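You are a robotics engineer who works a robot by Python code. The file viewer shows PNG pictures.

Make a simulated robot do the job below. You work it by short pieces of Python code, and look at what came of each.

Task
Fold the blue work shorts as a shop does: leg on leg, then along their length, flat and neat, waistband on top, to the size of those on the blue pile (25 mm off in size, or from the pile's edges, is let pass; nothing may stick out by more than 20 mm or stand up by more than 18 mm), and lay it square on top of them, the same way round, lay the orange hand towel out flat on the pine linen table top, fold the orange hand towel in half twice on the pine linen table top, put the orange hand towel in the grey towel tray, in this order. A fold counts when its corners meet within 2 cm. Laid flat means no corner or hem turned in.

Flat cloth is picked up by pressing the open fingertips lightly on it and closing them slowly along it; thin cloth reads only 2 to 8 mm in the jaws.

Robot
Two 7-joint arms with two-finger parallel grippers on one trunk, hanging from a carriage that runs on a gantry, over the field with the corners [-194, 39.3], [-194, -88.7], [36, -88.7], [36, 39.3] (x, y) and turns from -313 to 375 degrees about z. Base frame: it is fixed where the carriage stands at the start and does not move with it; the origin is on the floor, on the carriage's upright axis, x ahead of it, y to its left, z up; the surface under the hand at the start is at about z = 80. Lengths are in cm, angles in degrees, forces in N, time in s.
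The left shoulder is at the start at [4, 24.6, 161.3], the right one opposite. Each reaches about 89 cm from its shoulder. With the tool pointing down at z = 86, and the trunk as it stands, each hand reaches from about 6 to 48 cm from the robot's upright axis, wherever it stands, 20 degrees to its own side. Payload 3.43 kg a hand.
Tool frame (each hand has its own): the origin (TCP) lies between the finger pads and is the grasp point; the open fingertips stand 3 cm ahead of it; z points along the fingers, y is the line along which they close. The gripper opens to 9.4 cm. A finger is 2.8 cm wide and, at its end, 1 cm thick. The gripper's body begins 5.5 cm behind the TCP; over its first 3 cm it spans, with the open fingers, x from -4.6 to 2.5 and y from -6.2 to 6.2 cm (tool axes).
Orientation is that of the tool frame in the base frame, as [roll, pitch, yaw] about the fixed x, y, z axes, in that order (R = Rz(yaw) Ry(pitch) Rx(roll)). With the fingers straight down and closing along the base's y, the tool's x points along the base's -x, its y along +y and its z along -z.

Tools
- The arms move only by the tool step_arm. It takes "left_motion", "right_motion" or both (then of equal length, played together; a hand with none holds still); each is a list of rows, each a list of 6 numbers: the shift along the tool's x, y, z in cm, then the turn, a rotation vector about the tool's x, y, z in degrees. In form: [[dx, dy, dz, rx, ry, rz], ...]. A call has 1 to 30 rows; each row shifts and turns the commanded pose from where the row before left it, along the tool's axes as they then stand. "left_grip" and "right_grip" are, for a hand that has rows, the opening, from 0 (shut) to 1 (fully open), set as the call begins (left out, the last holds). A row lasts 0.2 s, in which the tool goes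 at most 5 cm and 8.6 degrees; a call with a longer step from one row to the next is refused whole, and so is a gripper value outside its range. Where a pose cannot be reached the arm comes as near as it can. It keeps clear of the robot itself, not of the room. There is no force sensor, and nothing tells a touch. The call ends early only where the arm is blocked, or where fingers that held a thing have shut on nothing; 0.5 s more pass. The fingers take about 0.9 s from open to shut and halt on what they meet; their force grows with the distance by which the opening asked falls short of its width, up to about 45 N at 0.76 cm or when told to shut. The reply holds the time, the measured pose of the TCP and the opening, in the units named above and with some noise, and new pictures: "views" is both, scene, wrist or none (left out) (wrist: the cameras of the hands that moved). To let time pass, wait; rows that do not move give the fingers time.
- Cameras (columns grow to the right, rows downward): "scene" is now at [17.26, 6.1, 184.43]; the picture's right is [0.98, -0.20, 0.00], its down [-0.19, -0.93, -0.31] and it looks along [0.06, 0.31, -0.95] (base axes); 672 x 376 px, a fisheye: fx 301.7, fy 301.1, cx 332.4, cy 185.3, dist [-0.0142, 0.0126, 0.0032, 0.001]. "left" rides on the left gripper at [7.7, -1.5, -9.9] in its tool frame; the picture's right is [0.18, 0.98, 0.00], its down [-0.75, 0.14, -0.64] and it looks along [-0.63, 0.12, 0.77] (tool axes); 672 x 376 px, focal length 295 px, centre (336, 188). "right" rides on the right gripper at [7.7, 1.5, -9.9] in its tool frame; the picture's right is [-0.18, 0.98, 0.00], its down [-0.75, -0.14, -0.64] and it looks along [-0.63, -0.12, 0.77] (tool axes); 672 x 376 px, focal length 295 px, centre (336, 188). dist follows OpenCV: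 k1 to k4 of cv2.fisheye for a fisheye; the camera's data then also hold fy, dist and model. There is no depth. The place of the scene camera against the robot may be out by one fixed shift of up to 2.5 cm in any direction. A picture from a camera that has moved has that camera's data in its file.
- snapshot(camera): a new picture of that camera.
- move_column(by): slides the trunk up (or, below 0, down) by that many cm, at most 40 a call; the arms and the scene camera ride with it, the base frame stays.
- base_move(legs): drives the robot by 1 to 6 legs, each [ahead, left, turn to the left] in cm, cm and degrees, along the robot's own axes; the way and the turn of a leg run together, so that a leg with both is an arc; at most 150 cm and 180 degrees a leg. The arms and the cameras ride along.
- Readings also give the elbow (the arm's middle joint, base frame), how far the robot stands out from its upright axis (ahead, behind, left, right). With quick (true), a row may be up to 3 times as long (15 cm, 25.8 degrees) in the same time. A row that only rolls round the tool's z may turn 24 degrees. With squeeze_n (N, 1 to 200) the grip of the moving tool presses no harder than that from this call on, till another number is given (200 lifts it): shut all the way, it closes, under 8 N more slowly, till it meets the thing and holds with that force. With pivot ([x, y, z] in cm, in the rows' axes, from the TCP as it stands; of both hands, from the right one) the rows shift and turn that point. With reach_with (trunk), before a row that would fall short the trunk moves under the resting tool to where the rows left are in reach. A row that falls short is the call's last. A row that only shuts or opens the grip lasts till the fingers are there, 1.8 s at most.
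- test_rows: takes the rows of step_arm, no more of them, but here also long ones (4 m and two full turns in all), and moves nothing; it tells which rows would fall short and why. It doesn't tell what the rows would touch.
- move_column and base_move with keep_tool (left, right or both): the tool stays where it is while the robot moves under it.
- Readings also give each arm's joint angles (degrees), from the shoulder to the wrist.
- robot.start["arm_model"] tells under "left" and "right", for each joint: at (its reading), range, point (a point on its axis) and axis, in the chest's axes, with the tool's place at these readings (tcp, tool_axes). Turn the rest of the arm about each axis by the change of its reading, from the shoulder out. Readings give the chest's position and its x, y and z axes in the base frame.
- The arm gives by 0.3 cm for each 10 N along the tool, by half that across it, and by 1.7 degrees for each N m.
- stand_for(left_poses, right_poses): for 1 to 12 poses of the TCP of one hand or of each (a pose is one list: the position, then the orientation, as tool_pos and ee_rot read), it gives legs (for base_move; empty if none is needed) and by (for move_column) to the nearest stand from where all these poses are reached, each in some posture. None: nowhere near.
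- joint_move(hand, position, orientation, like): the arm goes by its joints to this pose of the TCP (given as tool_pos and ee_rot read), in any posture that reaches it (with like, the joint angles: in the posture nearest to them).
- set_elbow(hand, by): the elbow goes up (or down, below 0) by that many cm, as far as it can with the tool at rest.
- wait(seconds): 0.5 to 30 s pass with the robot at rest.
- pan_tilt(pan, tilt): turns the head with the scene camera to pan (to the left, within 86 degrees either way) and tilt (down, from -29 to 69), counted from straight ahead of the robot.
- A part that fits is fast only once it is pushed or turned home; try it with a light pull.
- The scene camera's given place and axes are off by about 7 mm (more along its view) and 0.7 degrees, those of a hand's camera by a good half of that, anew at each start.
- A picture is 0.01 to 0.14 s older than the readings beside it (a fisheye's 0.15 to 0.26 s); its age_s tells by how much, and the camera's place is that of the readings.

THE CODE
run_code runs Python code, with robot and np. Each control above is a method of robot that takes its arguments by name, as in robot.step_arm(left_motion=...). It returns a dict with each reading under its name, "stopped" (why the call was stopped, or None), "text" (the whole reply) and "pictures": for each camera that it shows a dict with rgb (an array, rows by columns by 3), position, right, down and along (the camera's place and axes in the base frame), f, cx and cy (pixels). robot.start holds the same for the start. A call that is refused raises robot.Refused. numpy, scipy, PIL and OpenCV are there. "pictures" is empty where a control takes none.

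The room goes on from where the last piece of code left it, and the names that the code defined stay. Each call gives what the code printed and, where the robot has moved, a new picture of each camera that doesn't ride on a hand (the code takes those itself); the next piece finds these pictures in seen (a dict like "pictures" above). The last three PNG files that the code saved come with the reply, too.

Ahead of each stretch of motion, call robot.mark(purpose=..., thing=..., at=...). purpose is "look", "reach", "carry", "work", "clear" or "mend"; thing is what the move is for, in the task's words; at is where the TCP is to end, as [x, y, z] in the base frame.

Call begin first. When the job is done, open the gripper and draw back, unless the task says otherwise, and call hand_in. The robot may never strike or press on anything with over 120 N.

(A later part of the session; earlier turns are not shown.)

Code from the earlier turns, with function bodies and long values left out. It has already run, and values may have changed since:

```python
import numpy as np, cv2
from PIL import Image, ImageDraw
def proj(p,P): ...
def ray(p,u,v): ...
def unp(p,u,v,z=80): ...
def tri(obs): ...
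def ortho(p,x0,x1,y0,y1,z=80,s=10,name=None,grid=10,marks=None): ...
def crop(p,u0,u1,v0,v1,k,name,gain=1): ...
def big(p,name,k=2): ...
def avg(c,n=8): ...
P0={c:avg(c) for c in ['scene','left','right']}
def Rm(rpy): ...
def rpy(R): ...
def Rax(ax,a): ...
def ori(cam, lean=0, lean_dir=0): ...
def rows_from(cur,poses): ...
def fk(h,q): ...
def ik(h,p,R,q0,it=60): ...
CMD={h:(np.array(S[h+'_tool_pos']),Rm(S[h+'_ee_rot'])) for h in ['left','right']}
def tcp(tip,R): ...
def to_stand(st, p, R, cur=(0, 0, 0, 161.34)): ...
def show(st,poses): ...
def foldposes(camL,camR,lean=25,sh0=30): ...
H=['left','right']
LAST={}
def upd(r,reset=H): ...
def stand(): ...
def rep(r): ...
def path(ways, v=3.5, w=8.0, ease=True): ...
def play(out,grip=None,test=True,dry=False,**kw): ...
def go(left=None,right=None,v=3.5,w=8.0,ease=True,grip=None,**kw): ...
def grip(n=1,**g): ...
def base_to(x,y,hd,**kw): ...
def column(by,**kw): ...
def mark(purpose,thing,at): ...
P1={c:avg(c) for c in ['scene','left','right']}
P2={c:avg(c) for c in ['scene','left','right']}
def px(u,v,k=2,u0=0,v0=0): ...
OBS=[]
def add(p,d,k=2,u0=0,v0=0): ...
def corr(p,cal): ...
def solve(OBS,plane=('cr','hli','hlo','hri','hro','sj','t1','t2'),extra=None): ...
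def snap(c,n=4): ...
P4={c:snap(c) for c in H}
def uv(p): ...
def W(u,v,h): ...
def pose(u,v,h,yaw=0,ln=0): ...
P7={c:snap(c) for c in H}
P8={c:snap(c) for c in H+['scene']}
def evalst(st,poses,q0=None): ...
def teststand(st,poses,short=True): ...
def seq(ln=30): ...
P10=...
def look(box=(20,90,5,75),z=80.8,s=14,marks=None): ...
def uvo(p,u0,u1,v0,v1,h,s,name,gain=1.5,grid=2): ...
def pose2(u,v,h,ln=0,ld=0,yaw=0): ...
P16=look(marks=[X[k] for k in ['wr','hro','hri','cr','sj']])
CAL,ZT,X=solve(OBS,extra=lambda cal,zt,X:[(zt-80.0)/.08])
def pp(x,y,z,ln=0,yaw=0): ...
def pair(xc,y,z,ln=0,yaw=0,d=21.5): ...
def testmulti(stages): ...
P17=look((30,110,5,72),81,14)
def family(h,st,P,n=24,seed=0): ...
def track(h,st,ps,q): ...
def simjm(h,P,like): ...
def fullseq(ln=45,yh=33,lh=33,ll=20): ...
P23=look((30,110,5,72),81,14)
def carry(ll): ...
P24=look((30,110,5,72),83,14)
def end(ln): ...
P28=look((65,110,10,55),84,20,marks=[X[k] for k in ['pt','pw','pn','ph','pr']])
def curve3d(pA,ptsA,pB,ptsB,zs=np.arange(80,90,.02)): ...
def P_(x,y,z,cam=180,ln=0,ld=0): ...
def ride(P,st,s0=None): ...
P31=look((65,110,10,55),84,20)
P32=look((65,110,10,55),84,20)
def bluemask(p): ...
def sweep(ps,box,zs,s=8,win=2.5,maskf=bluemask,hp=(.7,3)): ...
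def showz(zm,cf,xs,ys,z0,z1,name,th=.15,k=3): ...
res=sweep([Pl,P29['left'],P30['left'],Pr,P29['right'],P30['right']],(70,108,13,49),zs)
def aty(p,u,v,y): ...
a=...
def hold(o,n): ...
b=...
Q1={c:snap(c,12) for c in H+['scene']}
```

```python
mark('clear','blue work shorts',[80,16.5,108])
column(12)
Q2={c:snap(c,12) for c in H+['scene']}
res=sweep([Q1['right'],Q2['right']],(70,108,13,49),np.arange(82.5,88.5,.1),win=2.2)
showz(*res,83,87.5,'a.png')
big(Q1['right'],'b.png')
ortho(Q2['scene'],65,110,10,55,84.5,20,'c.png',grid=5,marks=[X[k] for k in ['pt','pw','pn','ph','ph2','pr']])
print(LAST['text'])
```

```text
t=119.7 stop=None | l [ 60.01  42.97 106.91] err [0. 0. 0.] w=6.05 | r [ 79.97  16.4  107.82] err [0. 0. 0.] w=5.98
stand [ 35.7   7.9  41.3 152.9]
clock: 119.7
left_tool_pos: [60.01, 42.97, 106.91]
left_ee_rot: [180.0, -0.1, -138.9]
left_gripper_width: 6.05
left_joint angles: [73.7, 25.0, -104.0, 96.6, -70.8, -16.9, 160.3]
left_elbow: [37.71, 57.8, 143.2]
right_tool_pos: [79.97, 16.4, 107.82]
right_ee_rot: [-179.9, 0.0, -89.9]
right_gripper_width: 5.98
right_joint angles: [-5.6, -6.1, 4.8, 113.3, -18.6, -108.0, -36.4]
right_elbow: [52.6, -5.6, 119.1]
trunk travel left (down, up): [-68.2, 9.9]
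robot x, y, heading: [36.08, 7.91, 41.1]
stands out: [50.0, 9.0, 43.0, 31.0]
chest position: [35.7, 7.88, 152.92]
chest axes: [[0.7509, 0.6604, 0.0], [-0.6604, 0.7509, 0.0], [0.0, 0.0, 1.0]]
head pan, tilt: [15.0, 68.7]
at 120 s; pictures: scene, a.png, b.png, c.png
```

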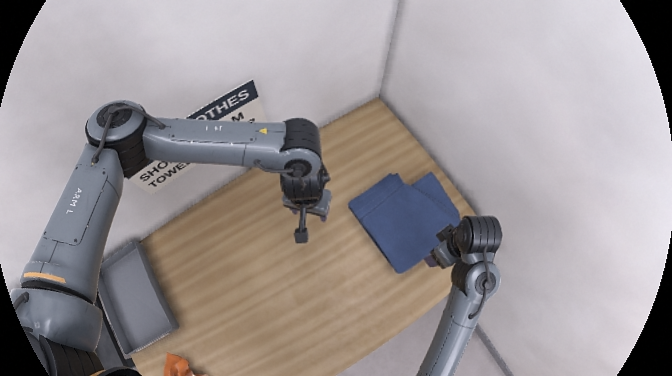

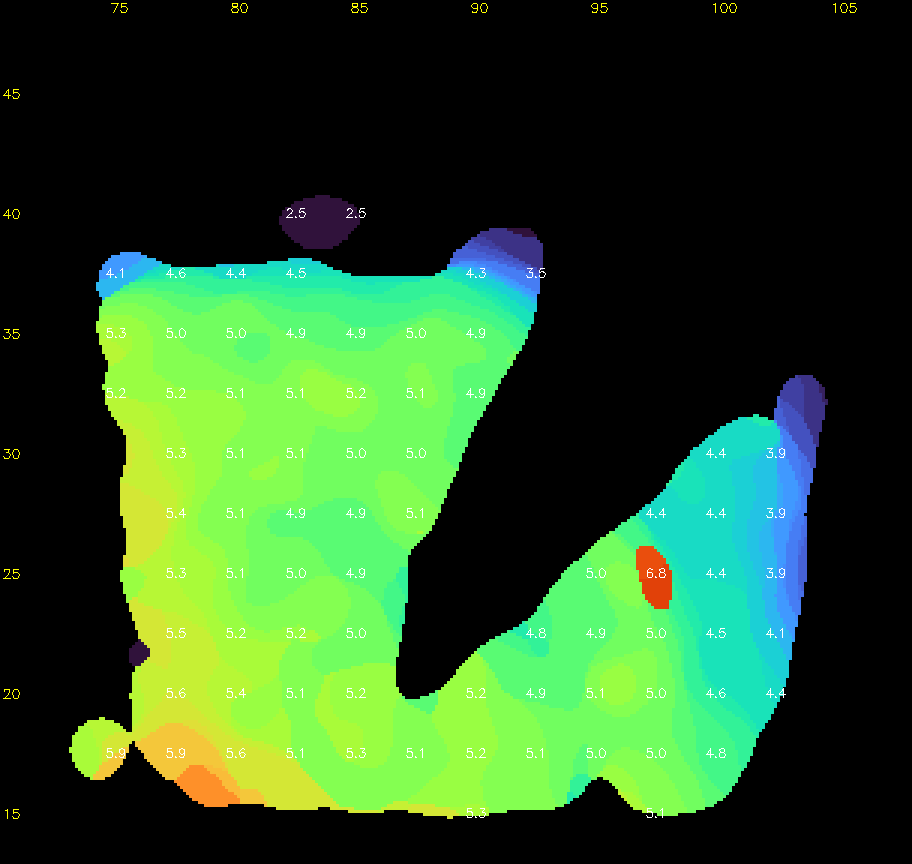

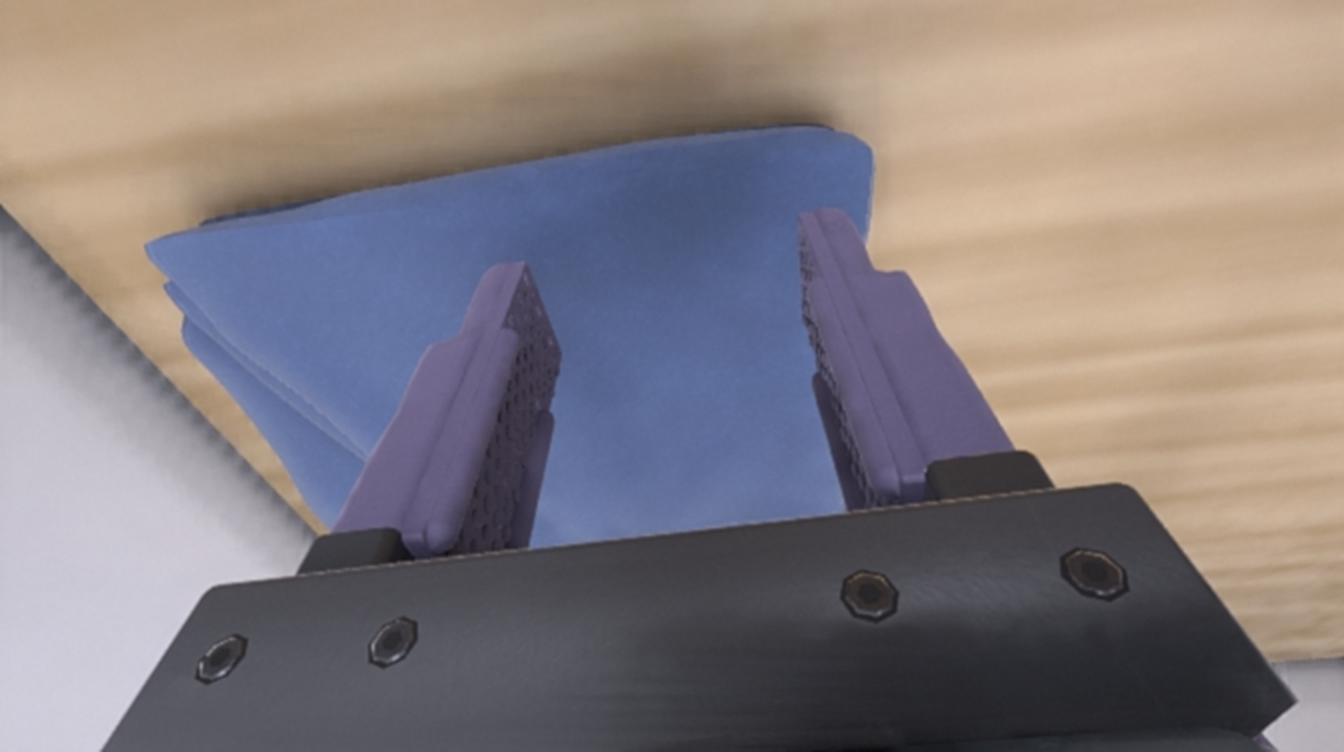

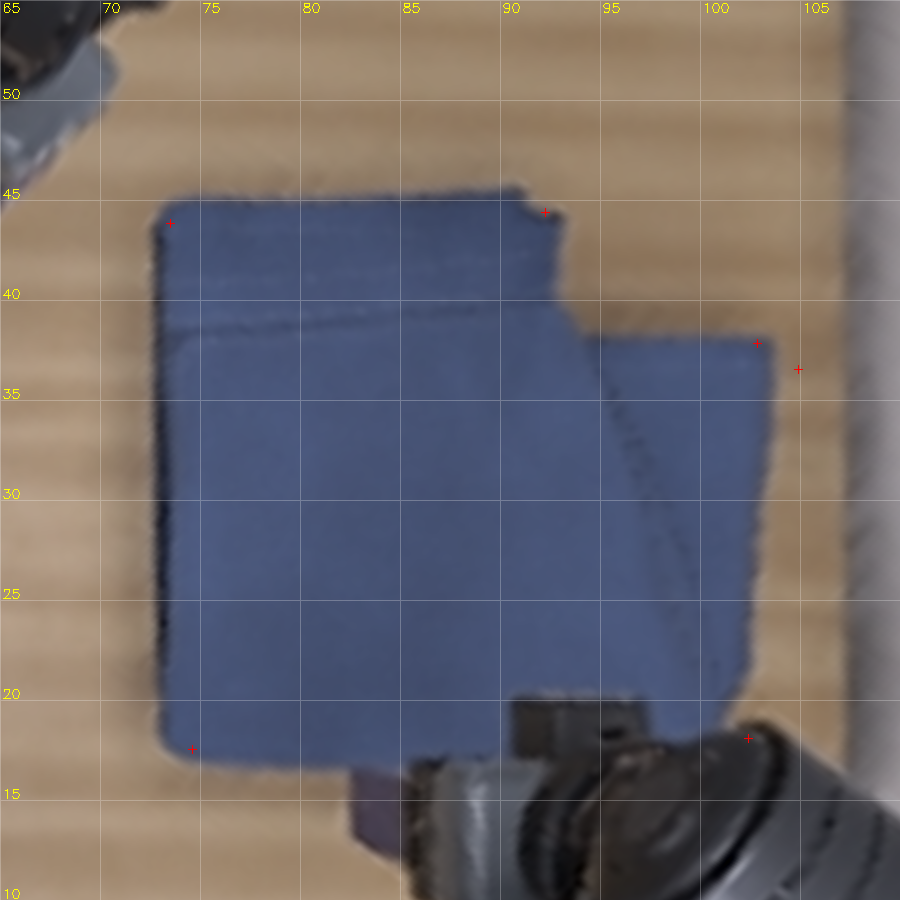

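```python
print('far right',tri([(P31['right'],*px(805,290)),(P32['right'],*px(767,241)),(P32['left'],*px(725,470))]))
for z in (83.3,83.8): print(z,np.round(unp(P32['right'],*px(767,241),z),1),np.round(unp(P32['right'],*px(738,5),z),1),np.round(unp(P32['left'],*px(856,155),z+.8),1),np.round(unp(P32['left'],*px(785,330),z),1))
for q in [(145,247),(300,205),(500,167),(700,134),(830,128),(873,160)]: print(q,[np.round(unp(Q1['right'],*px(*q),z),1)[:2] for z in (84.2,85)])
print('pile near edge',[np.round(unp(P16['right'],*px(*q),z),1) for q,z in [((641,375),83.0),((696,528),83.0)]],[np.round(unp(P17['right'],*px(*q),z),1) for q,z in [((410,270),82.7),((375,500),82.7)]])
print('pile far edge',[np.round(unp(P24['left'],*px(*q),83),1) for q in [(405,10),(420,150),(430,275)]])
```

```text
far right (array([91.69360343, 44.8952389 , 83.85455388]), [array([1.8, 1.1]), array([ 0.6, -1.6]), array([-1.3, -0.2])])
83.3 [92.1 44.9 83.3] [85.2 44.7 83.3] [73.1 44.1 84.1] [81.2 44.8 83.3]
83.8 [91.8 44.9 83.8] [85.1 44.6 83.8] [72.9 43.9 84.6] [80.7 44.6 83.8]
(145, 247) [array([100.9,  16.2]), array([100. ,  15.9])]
(300, 205) [array([93.9, 15.7]), array([93.3, 15.5])]
(500, 167) [array([86. , 15.8]), array([85.7, 15.5])]
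(700, 134) [array([78.8, 15.9]), array([78.8, 15.7])]
(830, 128) [array([74.3, 16.5]), array([74.5, 16.3])]
(873, 160) [array([72.8, 17.9]), array([73.1, 17.6])]
pile near edge [array([75. , 17.4, 83. ]), array([84.7, 17. , 83. ])] [array([76.6, 17. , 82.7]), array([89.3, 17.1, 82.7])]
pile far edge [array([75.9, 44.3, 83. ]), array([83.2, 44.4, 83. ]), array([92. , 44.3, 83. ])]
at 120 s; pictures: none, as the robot has not moved
```

```python
mark('reach','orange hand towel',[-7,30,90])
base_to(-8,-24,90)
T0={c:snap(c,12) for c in H+['scene']}
big(T0['left'],'a.png'); big(T0['right'],'b.png')
ortho(T0['scene'],-24,12,4,42,82,26,'c.png',grid=5)
```

```text
t=122.9 stop=None | l [-18.97  17.25 106.98] err [0. 0. 0.] w=6.05 | r [ 14.24  15.73 107.9 ] err [0. 0. 0.] w=5.98
stand [ -7.4 -23.9  91.8 152.9]
at 123 s; pictures: scene, a.png, b.png, c.png
```

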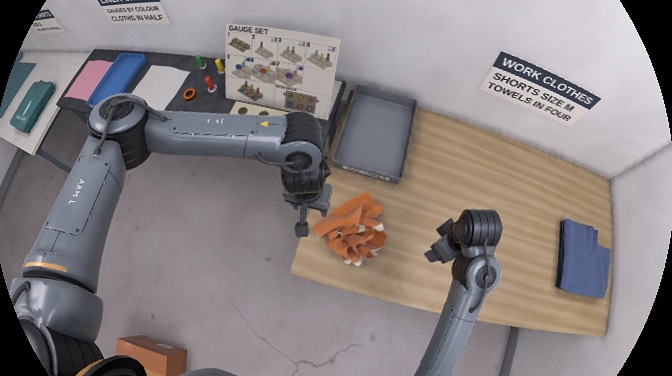

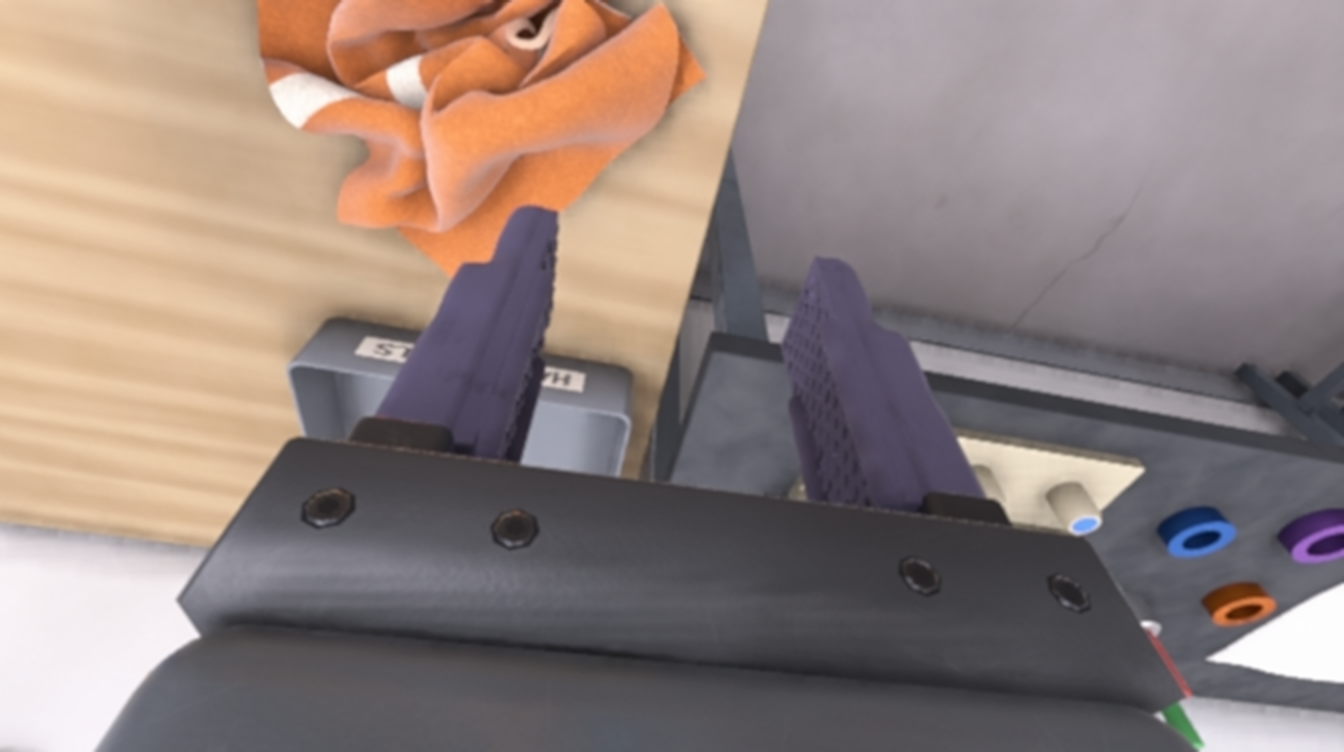

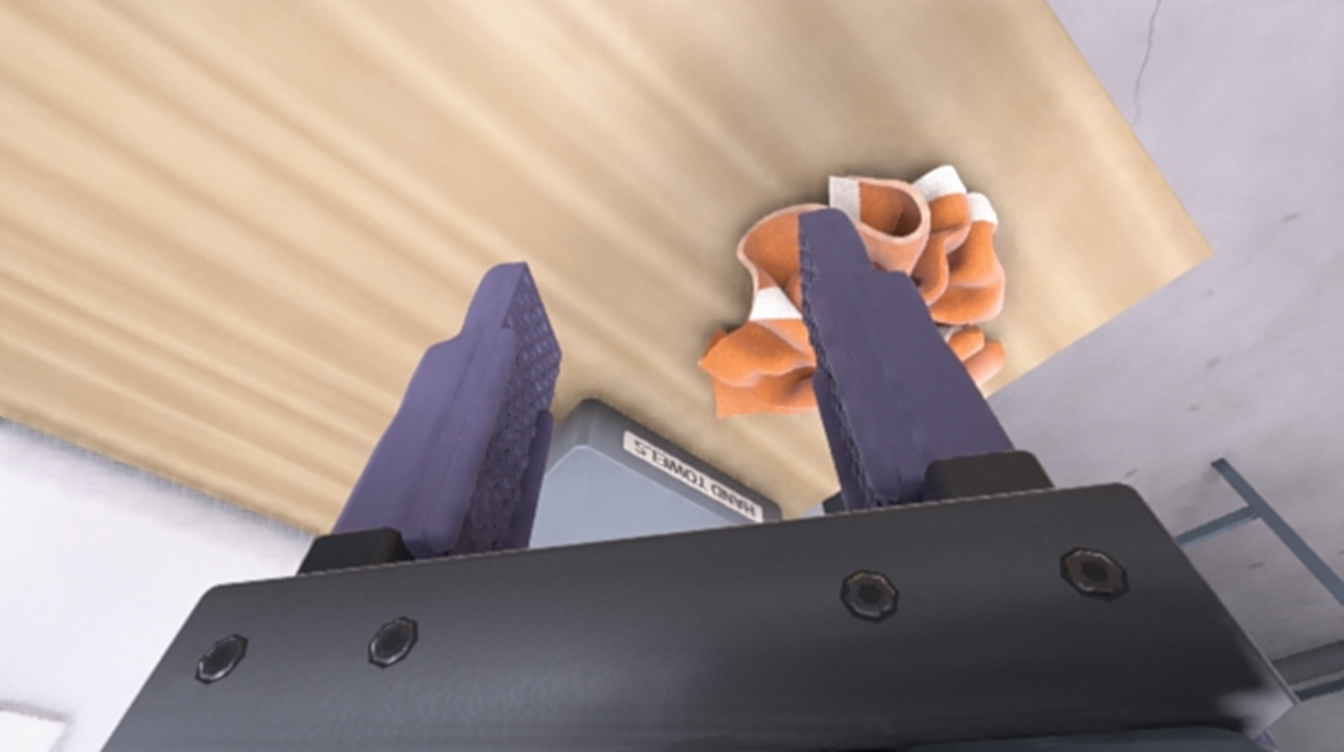

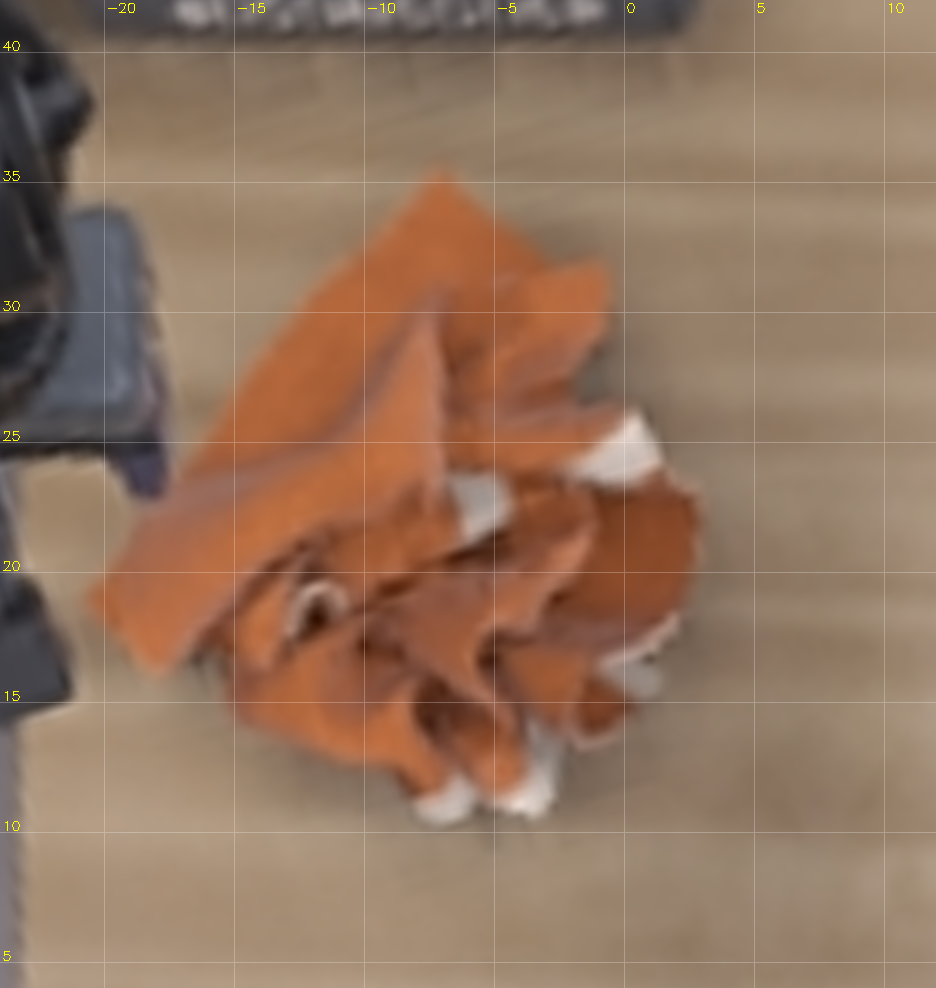

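```python
crop(T0['left'],120,365,0,150,6,'a.png',1.0)
crop(T0['right'],340,515,70,220,7,'b.png',1.0)
crop(P4['right'],400,672,0,260,4,'c.png',1.0)
```

```text
at 123 s; pictures: a.png, b.png, c.png
```

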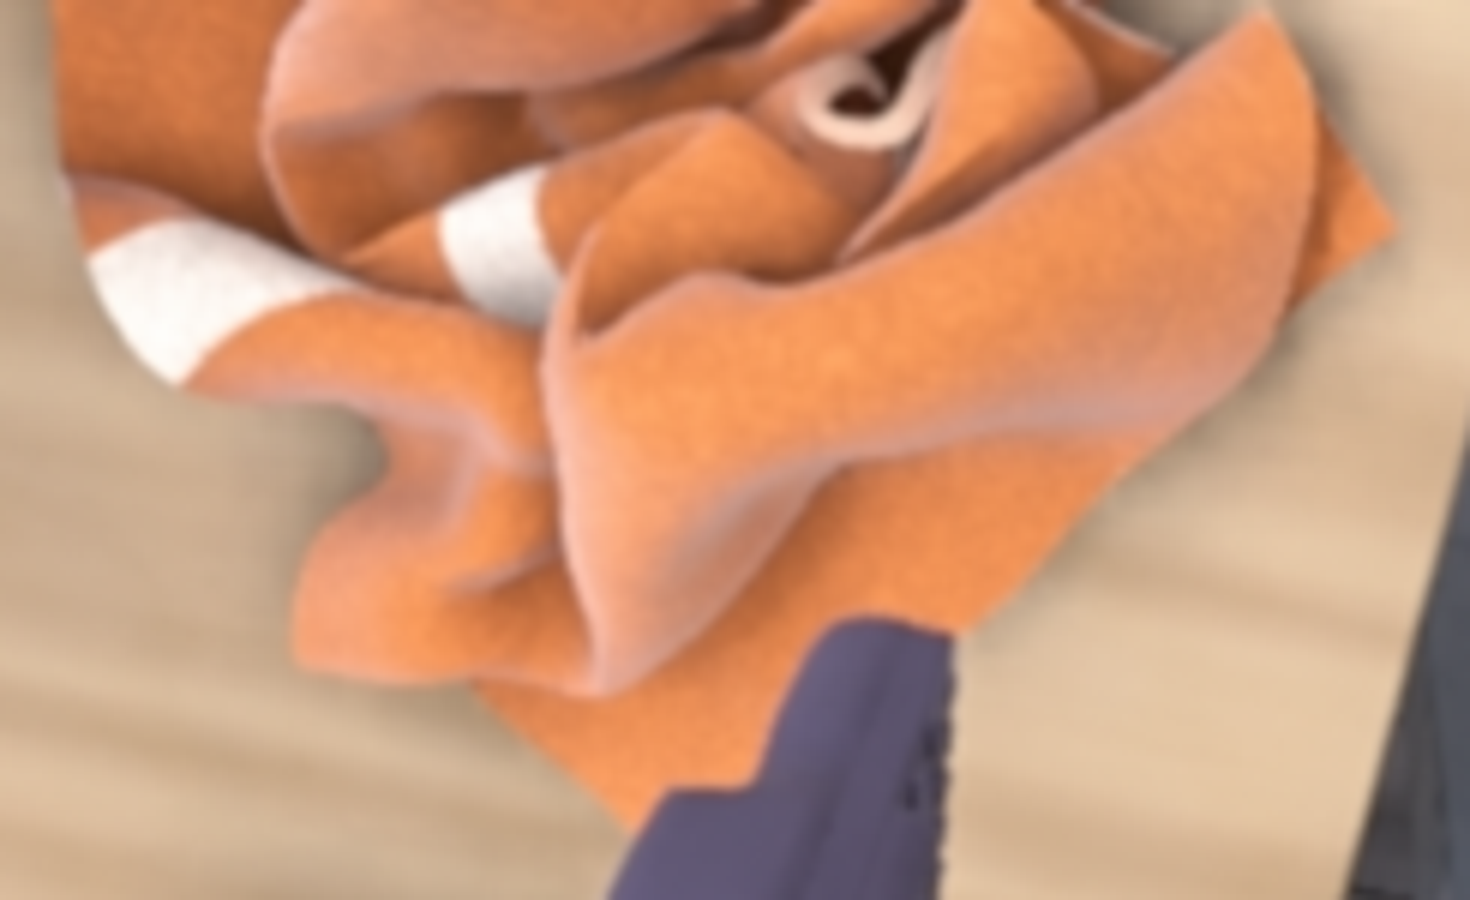

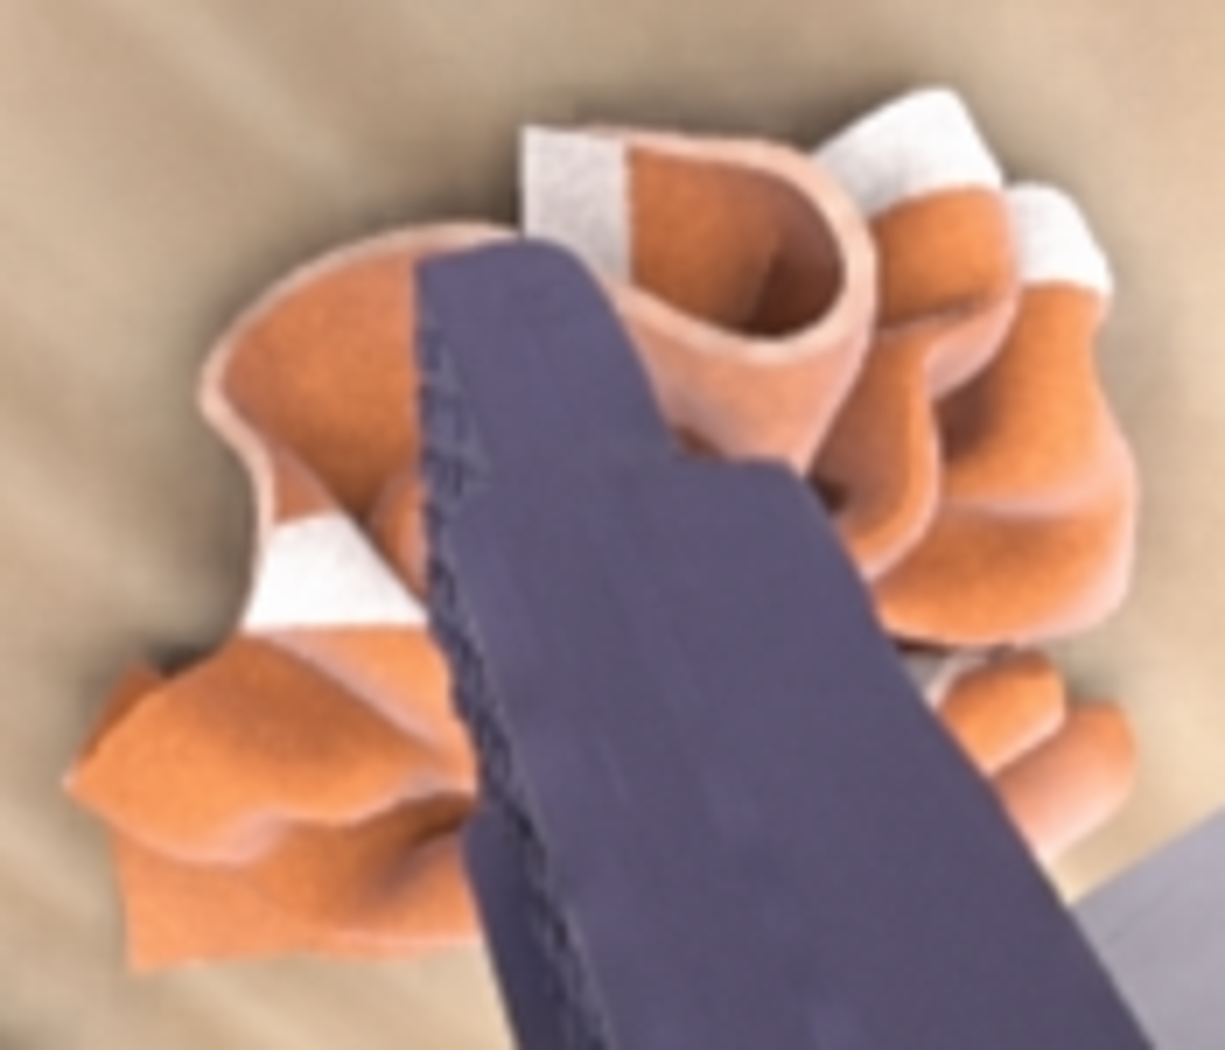

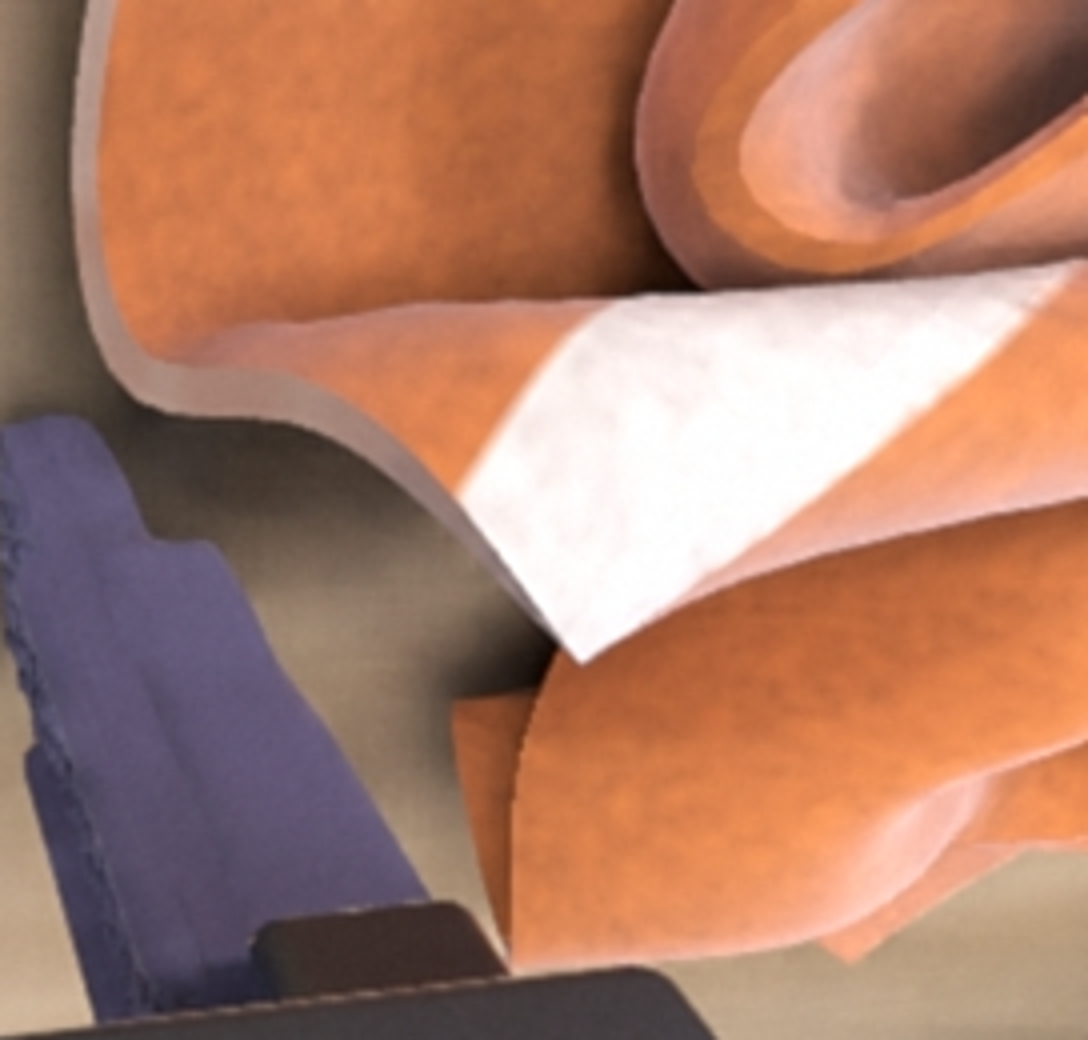

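```python
def fromortho(p,x,y,z): return tuple(proj(p,np.array([x,y,z])))
P0s=corr(P0['scene'],CAL)
E=tri([(T0['right'],*px(525,128,7,340,70)),(P0s,*px(630,628,10,215,200)),(T0['scene'],*fromortho(T0['scene'],1.3,15.5,82))]); print('E',E)
print('E2',tri([(T0['right'],*px(627,148,7,340,70)),(T0['scene'],*fromortho(T0['scene'],0.2,14.4,82))]))
print('A',tri([(T0['right'],*px(133,972,7,340,70)),(corr(P2['right'],CAL),*px(1046,266)),(T0['scene'],*fromortho(T0['scene'],-7,35.5,82))]))
print('stripe',tri([(T0['right'],*px(243,630,7,340,70)),(corr(P2['right'],CAL),*px(905,97)),(T0['left'],*px(178,387,6,120,0))]))
print('D',tri([(T0['right'],*px(65,785,7,340,70)),(corr(P2['right'],CAL),*px(914,236)),(T0['left'],*px(297,665,6,120,0))]))
print('ridge',tri([(T0['left'],*px(600,695,6,120,0)),(T0['scene'],*fromortho(T0['scene'],-7.3,31,82))]))
print('tray rim',tri([(T0['left'],*px(294,364)),(T0['right'],*px(583,446)),(P7['right'],*px(1120,276))]))
ortho(T0['scene'],-30,10,34,80,80,20,'a.png',grid=5)
ortho(T0['scene'],-30,10,34,80,87,20,'b.png',grid=5)
print(LAST['left_joint angles'],LAST['right_joint angles'])
```

```text
E (array([ 1.68484661, 14.83546201, 80.08280838]), [array([-0.8,  1.9]), array([-0.8, -2.1]), array([-0.3,  3.1])])
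E2 (array([ 0.35816165, 14.07715104, 80.85895882]), [array([-2.7,  3.4]), array([-0.3,  1.5])])
A (array([-7.2699304 , 35.5597171 , 79.78828558]), [array([-2.5,  0.9]), array([-0.1,  3.8]), array([-1.5,  1.8])])
stripe (array([ 0.32756543, 23.90997943, 84.45094925]), [array([ 0.6, -0.2]), array([-1.4, -1.7]), array([0.3, 1.9])])
D (array([-0.29725839, 29.75258162, 83.0948151 ]), [array([ 0.2, -0.2]), array([-0.3, -1.1]), array([-0.1,  1.1])])
ridge (array([-6.7681508 , 29.93076103, 82.83683021]), [array([4.1, 6.8]), array([1. , 2.7])])
tray rim (array([ 2.77970689, 39.80586503, 85.91141602]), [array([-0.3,  2. ]), array([-0. , -0.6]), array([-0.2, -1.8])])
[73.7, 25.0, -103.9, 96.7, -70.8, -16.9, 160.3] [-5.6, -6.1, 4.8, 113.4, -18.6, -108.0, -36.4]
at 123 s; pictures: a.png, b.png
```

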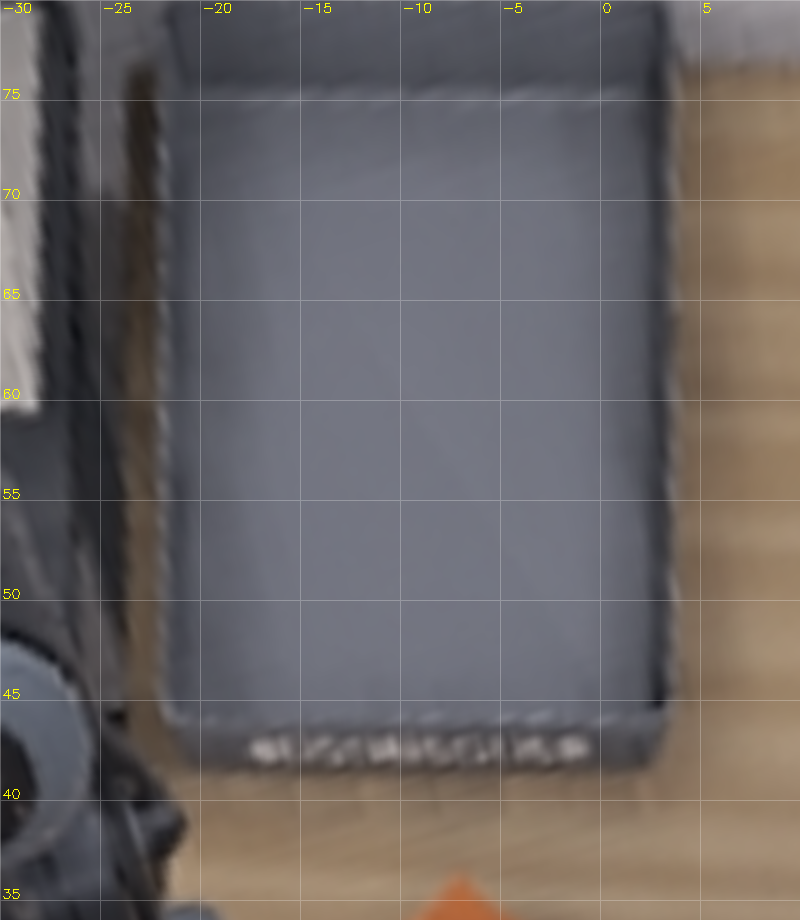

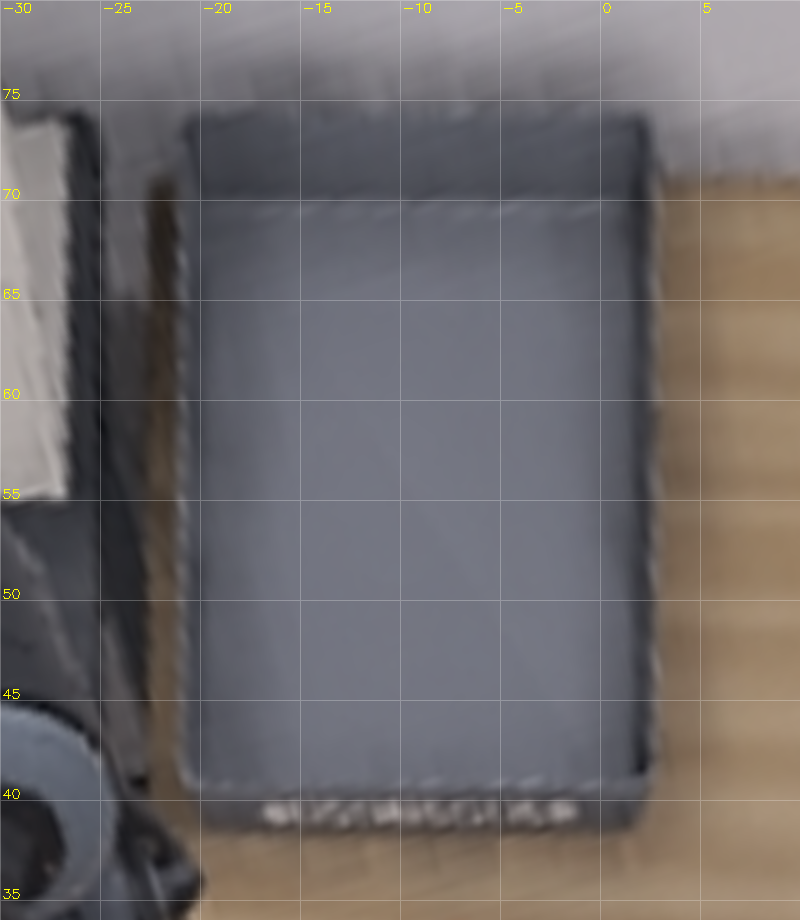

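```python
from scipy.ndimage import map_coordinates
def raw(p): return p.get('raw',p)
EDG={'front':(1,0.55,(-20,107),1),'far':(1,74.3,(6,105),-1),'right':(0,110.1,(3,70),-1),'left':(0,-23.3,(3,36),1)}
def edgepts(p):
    q=corr(raw(p),CAL); im=q['rgb'].astype(float); out=[]
    lin=(im/255)**1.0; wood=(lin[...,0]-lin[...,2])/(lin.sum(2)/3+.02); br=im.sum(2)/3
    for k,(ax,val,(a,b),sg) in EDG.items():
        for t in np.arange(a,b,4.):
            d=np.linspace(-4,4,81); Pw=np.zeros((81,3)); Pw[:,2]=80; Pw[:,ax]=val+sg*d; Pw[:,1-ax]=t
            u=proj(q,Pw)
            if np.isnan(u).any() or u.min()<3 or u[:,0].max()>668 or u[:,1].max()>372 or np.linalg.norm(u[0]-u[-1])<10: continue
            w=map_coordinates(wood,[u[:,1],u[:,0]],order=1); bb=map_coordinates(br,[u[:,1],u[:,0]],order=1)
            lo,hi=np.median(w[:12]),np.median(w[-12:])
            if not(hi>.22 and hi<.65 and -.03<lo<.12 and bb[:12].min()>95 and w[:10].std()<.03): continue
            i=np.argmax(w>(lo+hi)/2)
            if 14<i<66 and (w[i+4:]>(lo+hi)/2).all():
                f_=((lo+hi)/2-w[i-1])/(w[i]-w[i-1]); out.append((raw(p),k,u[i-1]+f_*(u[i]-u[i-1])))
    return out
EP=[]
for P in [P0,P1,P8,P10,P17,P23,P28,P32,Q2,T0]:
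    for c in P:
        if P is P1 and c=='scene': pass
        e=edgepts(P[c]); EP+=e
print(len(EP),{c:sum(1 for e in EP if e[0]['cam']==c) for c in ['scene','left','right']})
add(raw(T0['right']),dict(A=(133,972)),7,340,70); add(P2['right'],dict(A=(1046,266))); add(P0['scene'],dict(A=(308,122)),10,215,200)
OBS.append((raw(T0['scene']),'A',fromortho(T0['scene'],-7,35.6,82)))
add(raw(T0['left']),dict(rim=(294,364))); add(raw(T0['right']),dict(rim=(583,446))); add(P7['right']['raw'],dict(rim=(1120,276)))
add(raw(T0['right']),dict(t3=(1212,254)))
pics={}
for p,k,u in EP: pics.setdefault(id(p),(p,[]))[1].append((k,u))
def edgeres(cal):
    r={k:[] for k in EDG}
    for p,l in pics.values():
        q=corr(p,cal)
        for k,u in l:
            w=unp(q,*u,80.); r[k].append((w[EDG[k][0]],np.linalg.norm(w-q['position'])**2/(q['position'][2]-80)/300))
    out=[]; m={}
    for k,l in r.items():
        l=np.array(l); m[k]=np.average(l[:,0],weights=1/l[:,1]**2); z=(l[:,0]-m[k])/(l[:,1]*1.5); out+=list(np.sign(z)*np.sqrt(2*(np.sqrt(1+z*z)-1)))
    return out,m
_cache={}
def ex(cal,zt,X):
    key=tuple(np.concatenate([cal[c] for c in cal]))
    if key not in _cache: _cache[key]=edgeres(cal)[0]
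    return [(zt-80)/.05]+_cache[key]
CAL0=CAL
CAL,ZT,X=solve(OBS,plane=('cr','hli','hlo','hri','hro','sj','t1','t2','t3','A'),extra=ex)
o,m=edgeres(CAL); print(m,np.std(o),np.std(edgeres(CAL0)[0]))
```

```text
646 {'scene': 491, 'left': 93, 'right': 62}
zt 80.0 +- 0.05 rms 0.6002555479772064
scene [ 0.92  0.21 -0.04 -0.54  0.36  0.3   0.43 -0.21 -1.05]
left [-0.09  0.11  0.01  0.14 -0.14 -0.31]
right [-0.06 -0.1   0.95  0.12  0.29 -0.06]
A [-6.87 34.6  80.27]
cr [38.11 35.17 80.27]
hli [32.89 16.69 80.19]
hlo [ 4.27 19.29 80.46]
hri [39.42 16.02 80.4 ]
hro [67.55 13.05 80.56]
pb [73.66 43.99 80.39]
ph [102.03  37.39  82.5 ]
ph2 [104.02  36.11  82.18]
pn [74.55 17.53 83.08]
pnb [73.54 17.63 81.14]
pr [101.15  17.8   82.69]
pt [73.33 43.7  82.34]
pw [91.76 44.06 82.95]
rim [ 2.83 39.69 85.74]
sj [40.56 59.86 80.8 ]
t1 [109.19   0.33  79.99]
t2 [109.34  73.69  79.96]
t3 [-22.86   0.98  80.  ]
wl [21.36 66.02 80.61]
wl2 [20.94 61.87 80.95]
wr [59.48 61.76 82.02]
{'front': np.float64(0.9049780967012092), 'far': np.float64(74.5950336981983), 'right': np.float64(109.4872251166374), 'left': np.float64(-23.104931331957335)} 0.44350363749578675 0.7534732275540577
at 123 s; pictures: none, as the robot has not moved
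```

```python
R_=lambda p: corr(raw(p),CAL)
print('mine far',[np.round(unp(R_(P32['right']),*px(*q),83.6),1) for q in [(767,241),(738,5)]],[np.round(unp(R_(P32['left']),*px(*q),z),1) for q,z in [((856,155),84.2),((785,330),83.5)]])
print('mine near',[np.round(unp(R_(Q1['right']),*px(*q),84.4),1)[:2] for q in [(145,247),(300,205),(500,167),(700,134),(830,128)]])
print('pile near',[np.round(unp(R_(P16['right']),*px(*q),z),1) for q,z in [((641,375),83.0),((696,528),83.0)]],[np.round(unp(R_(P17['right']),*px(*q),z),1) for q,z in [((410,270),82.6),((375,500),82.6)]])
print('pile far',[np.round(unp(R_(P24['left']),*px(*q),82.9),1) for q in [(405,10),(420,150),(430,275)]],[np.round(unp(R_(P24['right']),*px(*q),82.9),1) for q in [(371,25)]])
a=ortho(R_(P8['scene']),68,108,12,50,83,18); b=ortho(R_(Q2['scene']),68,108,12,50,84.2,18)
def outline(im): 
    m=((im[...,2].astype(float)>im[...,0]*1.15)).astype(np.uint8); return max(cv2.findContours(m,cv2.RETR_EXTERNAL,cv2.CHAIN_APPROX_NONE)[0],key=len)
b2=np.clip(b*1.5,0,255).astype(np.uint8).copy(); cv2.drawContours(b2,[outline(a)],-1,(255,0,0),1); Image.fromarray(b2).save('a.png')
ortho(R_(T0['right']),-14,8,6,38,80.4,28,'b.png',grid=2)
ortho(R_(T0['scene']),-22,8,6,38,80.4,28,'c.png',grid=2)
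```

```text
mine far [array([91.8, 44.9, 83.6]), array([85.1, 44.6, 83.6])] [array([73.1, 44.1, 84.2]), array([81.1, 44.8, 83.5])]
mine near [array([100.4,  16. ]), array([93.6, 15.6]), array([85.9, 15.6]), array([78.8, 15.8]), array([74.4, 16.4])]
pile near [array([74.7, 17.5, 83. ]), array([84.1, 17.1, 83. ])] [array([76.4, 17.1, 82.6]), array([89.1, 17.1, 82.6])]
pile far [array([75.9, 44.3, 82.9]), array([83.3, 44.4, 82.9]), array([92. , 44.3, 82.9])] [array([92.8, 44.1, 82.9])]
at 123 s; pictures: a.png, b.png, c.png
```

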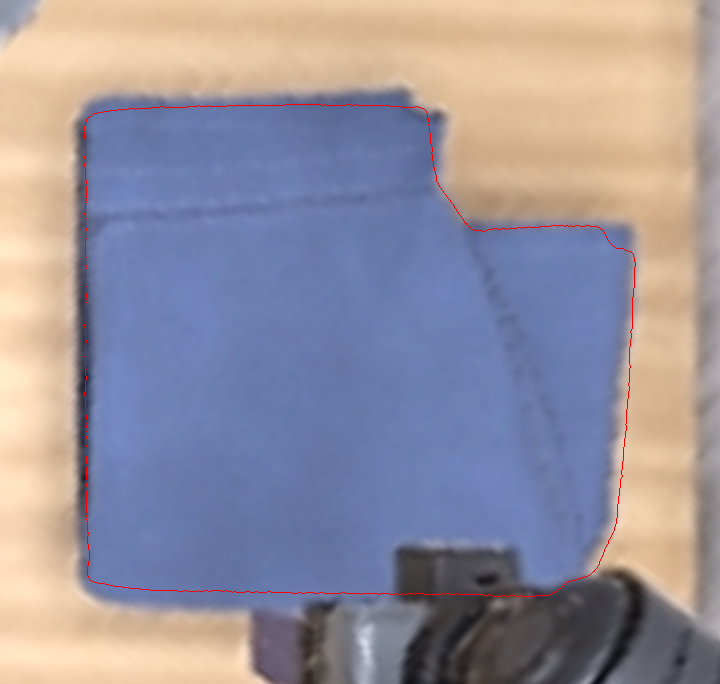

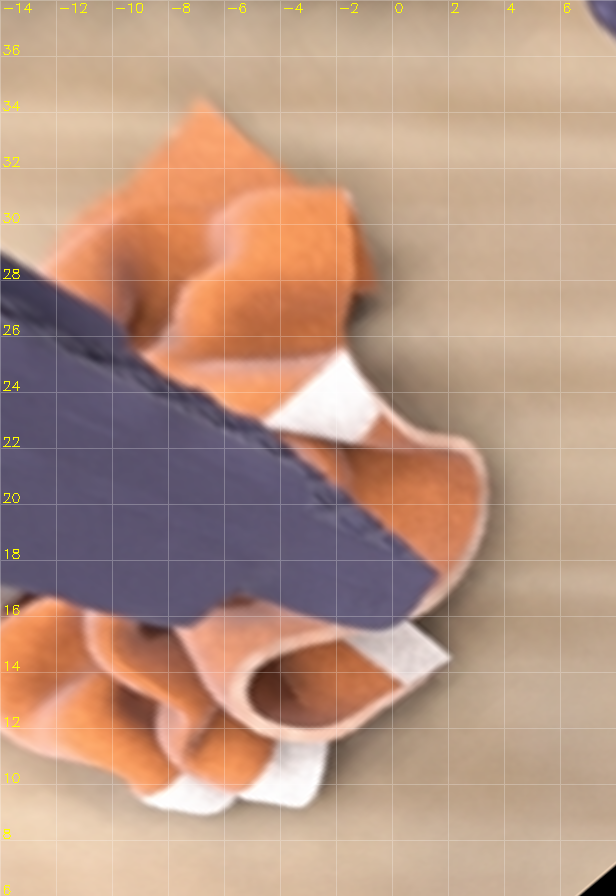

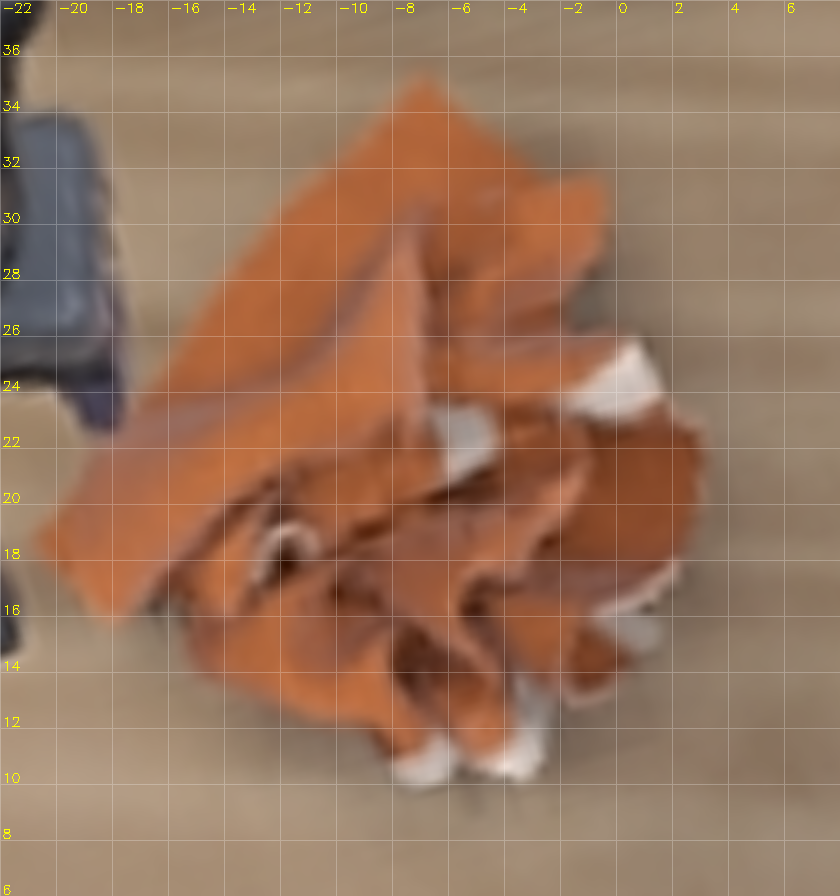

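```python
preA=P_(-7.0,32.5,89.5,315); preE=P_(5.5,14,87,360,10,0)
for st in [(0,-10,90,152.9),(0,-8,90,152.9),(2,-8,90,152.9)]:
    print(st,teststand(st,[(ride(CMD['left'],st),ride(CMD['right'],st)),(preA,preE),(P_(-7,32.5,80.2,315),P_(1,14,80.3,360,20,0)),(P_(-12,28,100,335),P_(12,20,100,360,10,0)),(P_(-24,28,114,360),P_(24,28,114,360))]))
```

```text
(0, -10, 90, 152.9) left : row 4, 5 (row 4: would meet the robot's body; short by 2.9 cm and 3.0 degrees / right : row 5 (row 5: joint 6 at its end (1 is at the shoulder); short by 5.9 cm and 2.0 degrees
(0, -8, 90, 152.9) left : row 4, 5 (row 4: would meet the robot's body; short by 3.1 cm and 3.0 degrees / right : row 5 (row 5: joint 6 at its end (1 is at the shoulder); short by 5.8 cm and 2.0 degrees
(2, -8, 90, 152.9) left : row 4, 5 (row 4: joint 5, 7 at its end (1 is at the shoulder); short by 7.5 cm and 7.0 degrees / right : row 5 (row 5: joint 6 at its end (1 is at the shoulder); short by 5.6 cm and 2.0 degrees
at 123 s; pictures: scene
```

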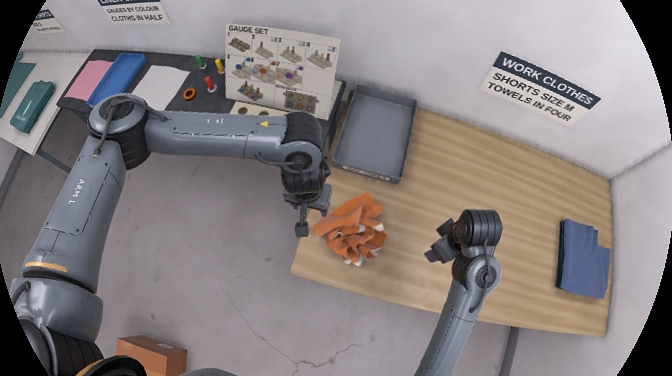

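```python
mark('reach','orange hand towel',[-7,32.5,83.2])
base_to(0,-10,90)
T1={c:snap(c,10) for c in H+['scene']}
preA=P_(-7.0,32.0,90.5,315)
q1=simjm('left',preA,[10,0,-20,70,0,-85,30])
big(T1['right'],'b.png')
```

```text
t=124.5 stop=None | l [-10.39  31.12 106.96] err [0. 0. 0.] w=6.05 | r [ 22.75  28.5  107.88] err [0. 0. 0.] w=5.98
stand [ -0.2 -10.4  89.9 152.9]
[  5.  -5. -26.  77.  19. -83.  52.] 0.0027345508940131405
[-10.3  31.1 104. ] [-36.  24. 143.] [-10.  31. 126.]
[  1.   33.4 104.6] [-34.  23. 139.] [ -5.  31. 126.]
[  9.5  36.4 107.2] [-32.  22. 135.] [ -0.  30. 126.]
[ 14.   40.2 110.1] [-30.  19. 131.] [  3.  31. 127.]
[ 14.   44.2 111.3] [-28.  16. 128.] [  4.  32. 127.]
[ 10.4  46.8 109.5] [-26.  13. 125.] [  3.  34. 126.]
[  4.6  46.3 104.6] [-24.   9. 122.] [  1.  35. 123.]
[-1.8 41.4 97.6] [-22.   4. 121.] [ -3.  34. 118.]
[-7.  32.  90.5] [-20.  -1. 120.] [ -7.  32. 113.]
at 125 s; pictures: scene, b.png
```

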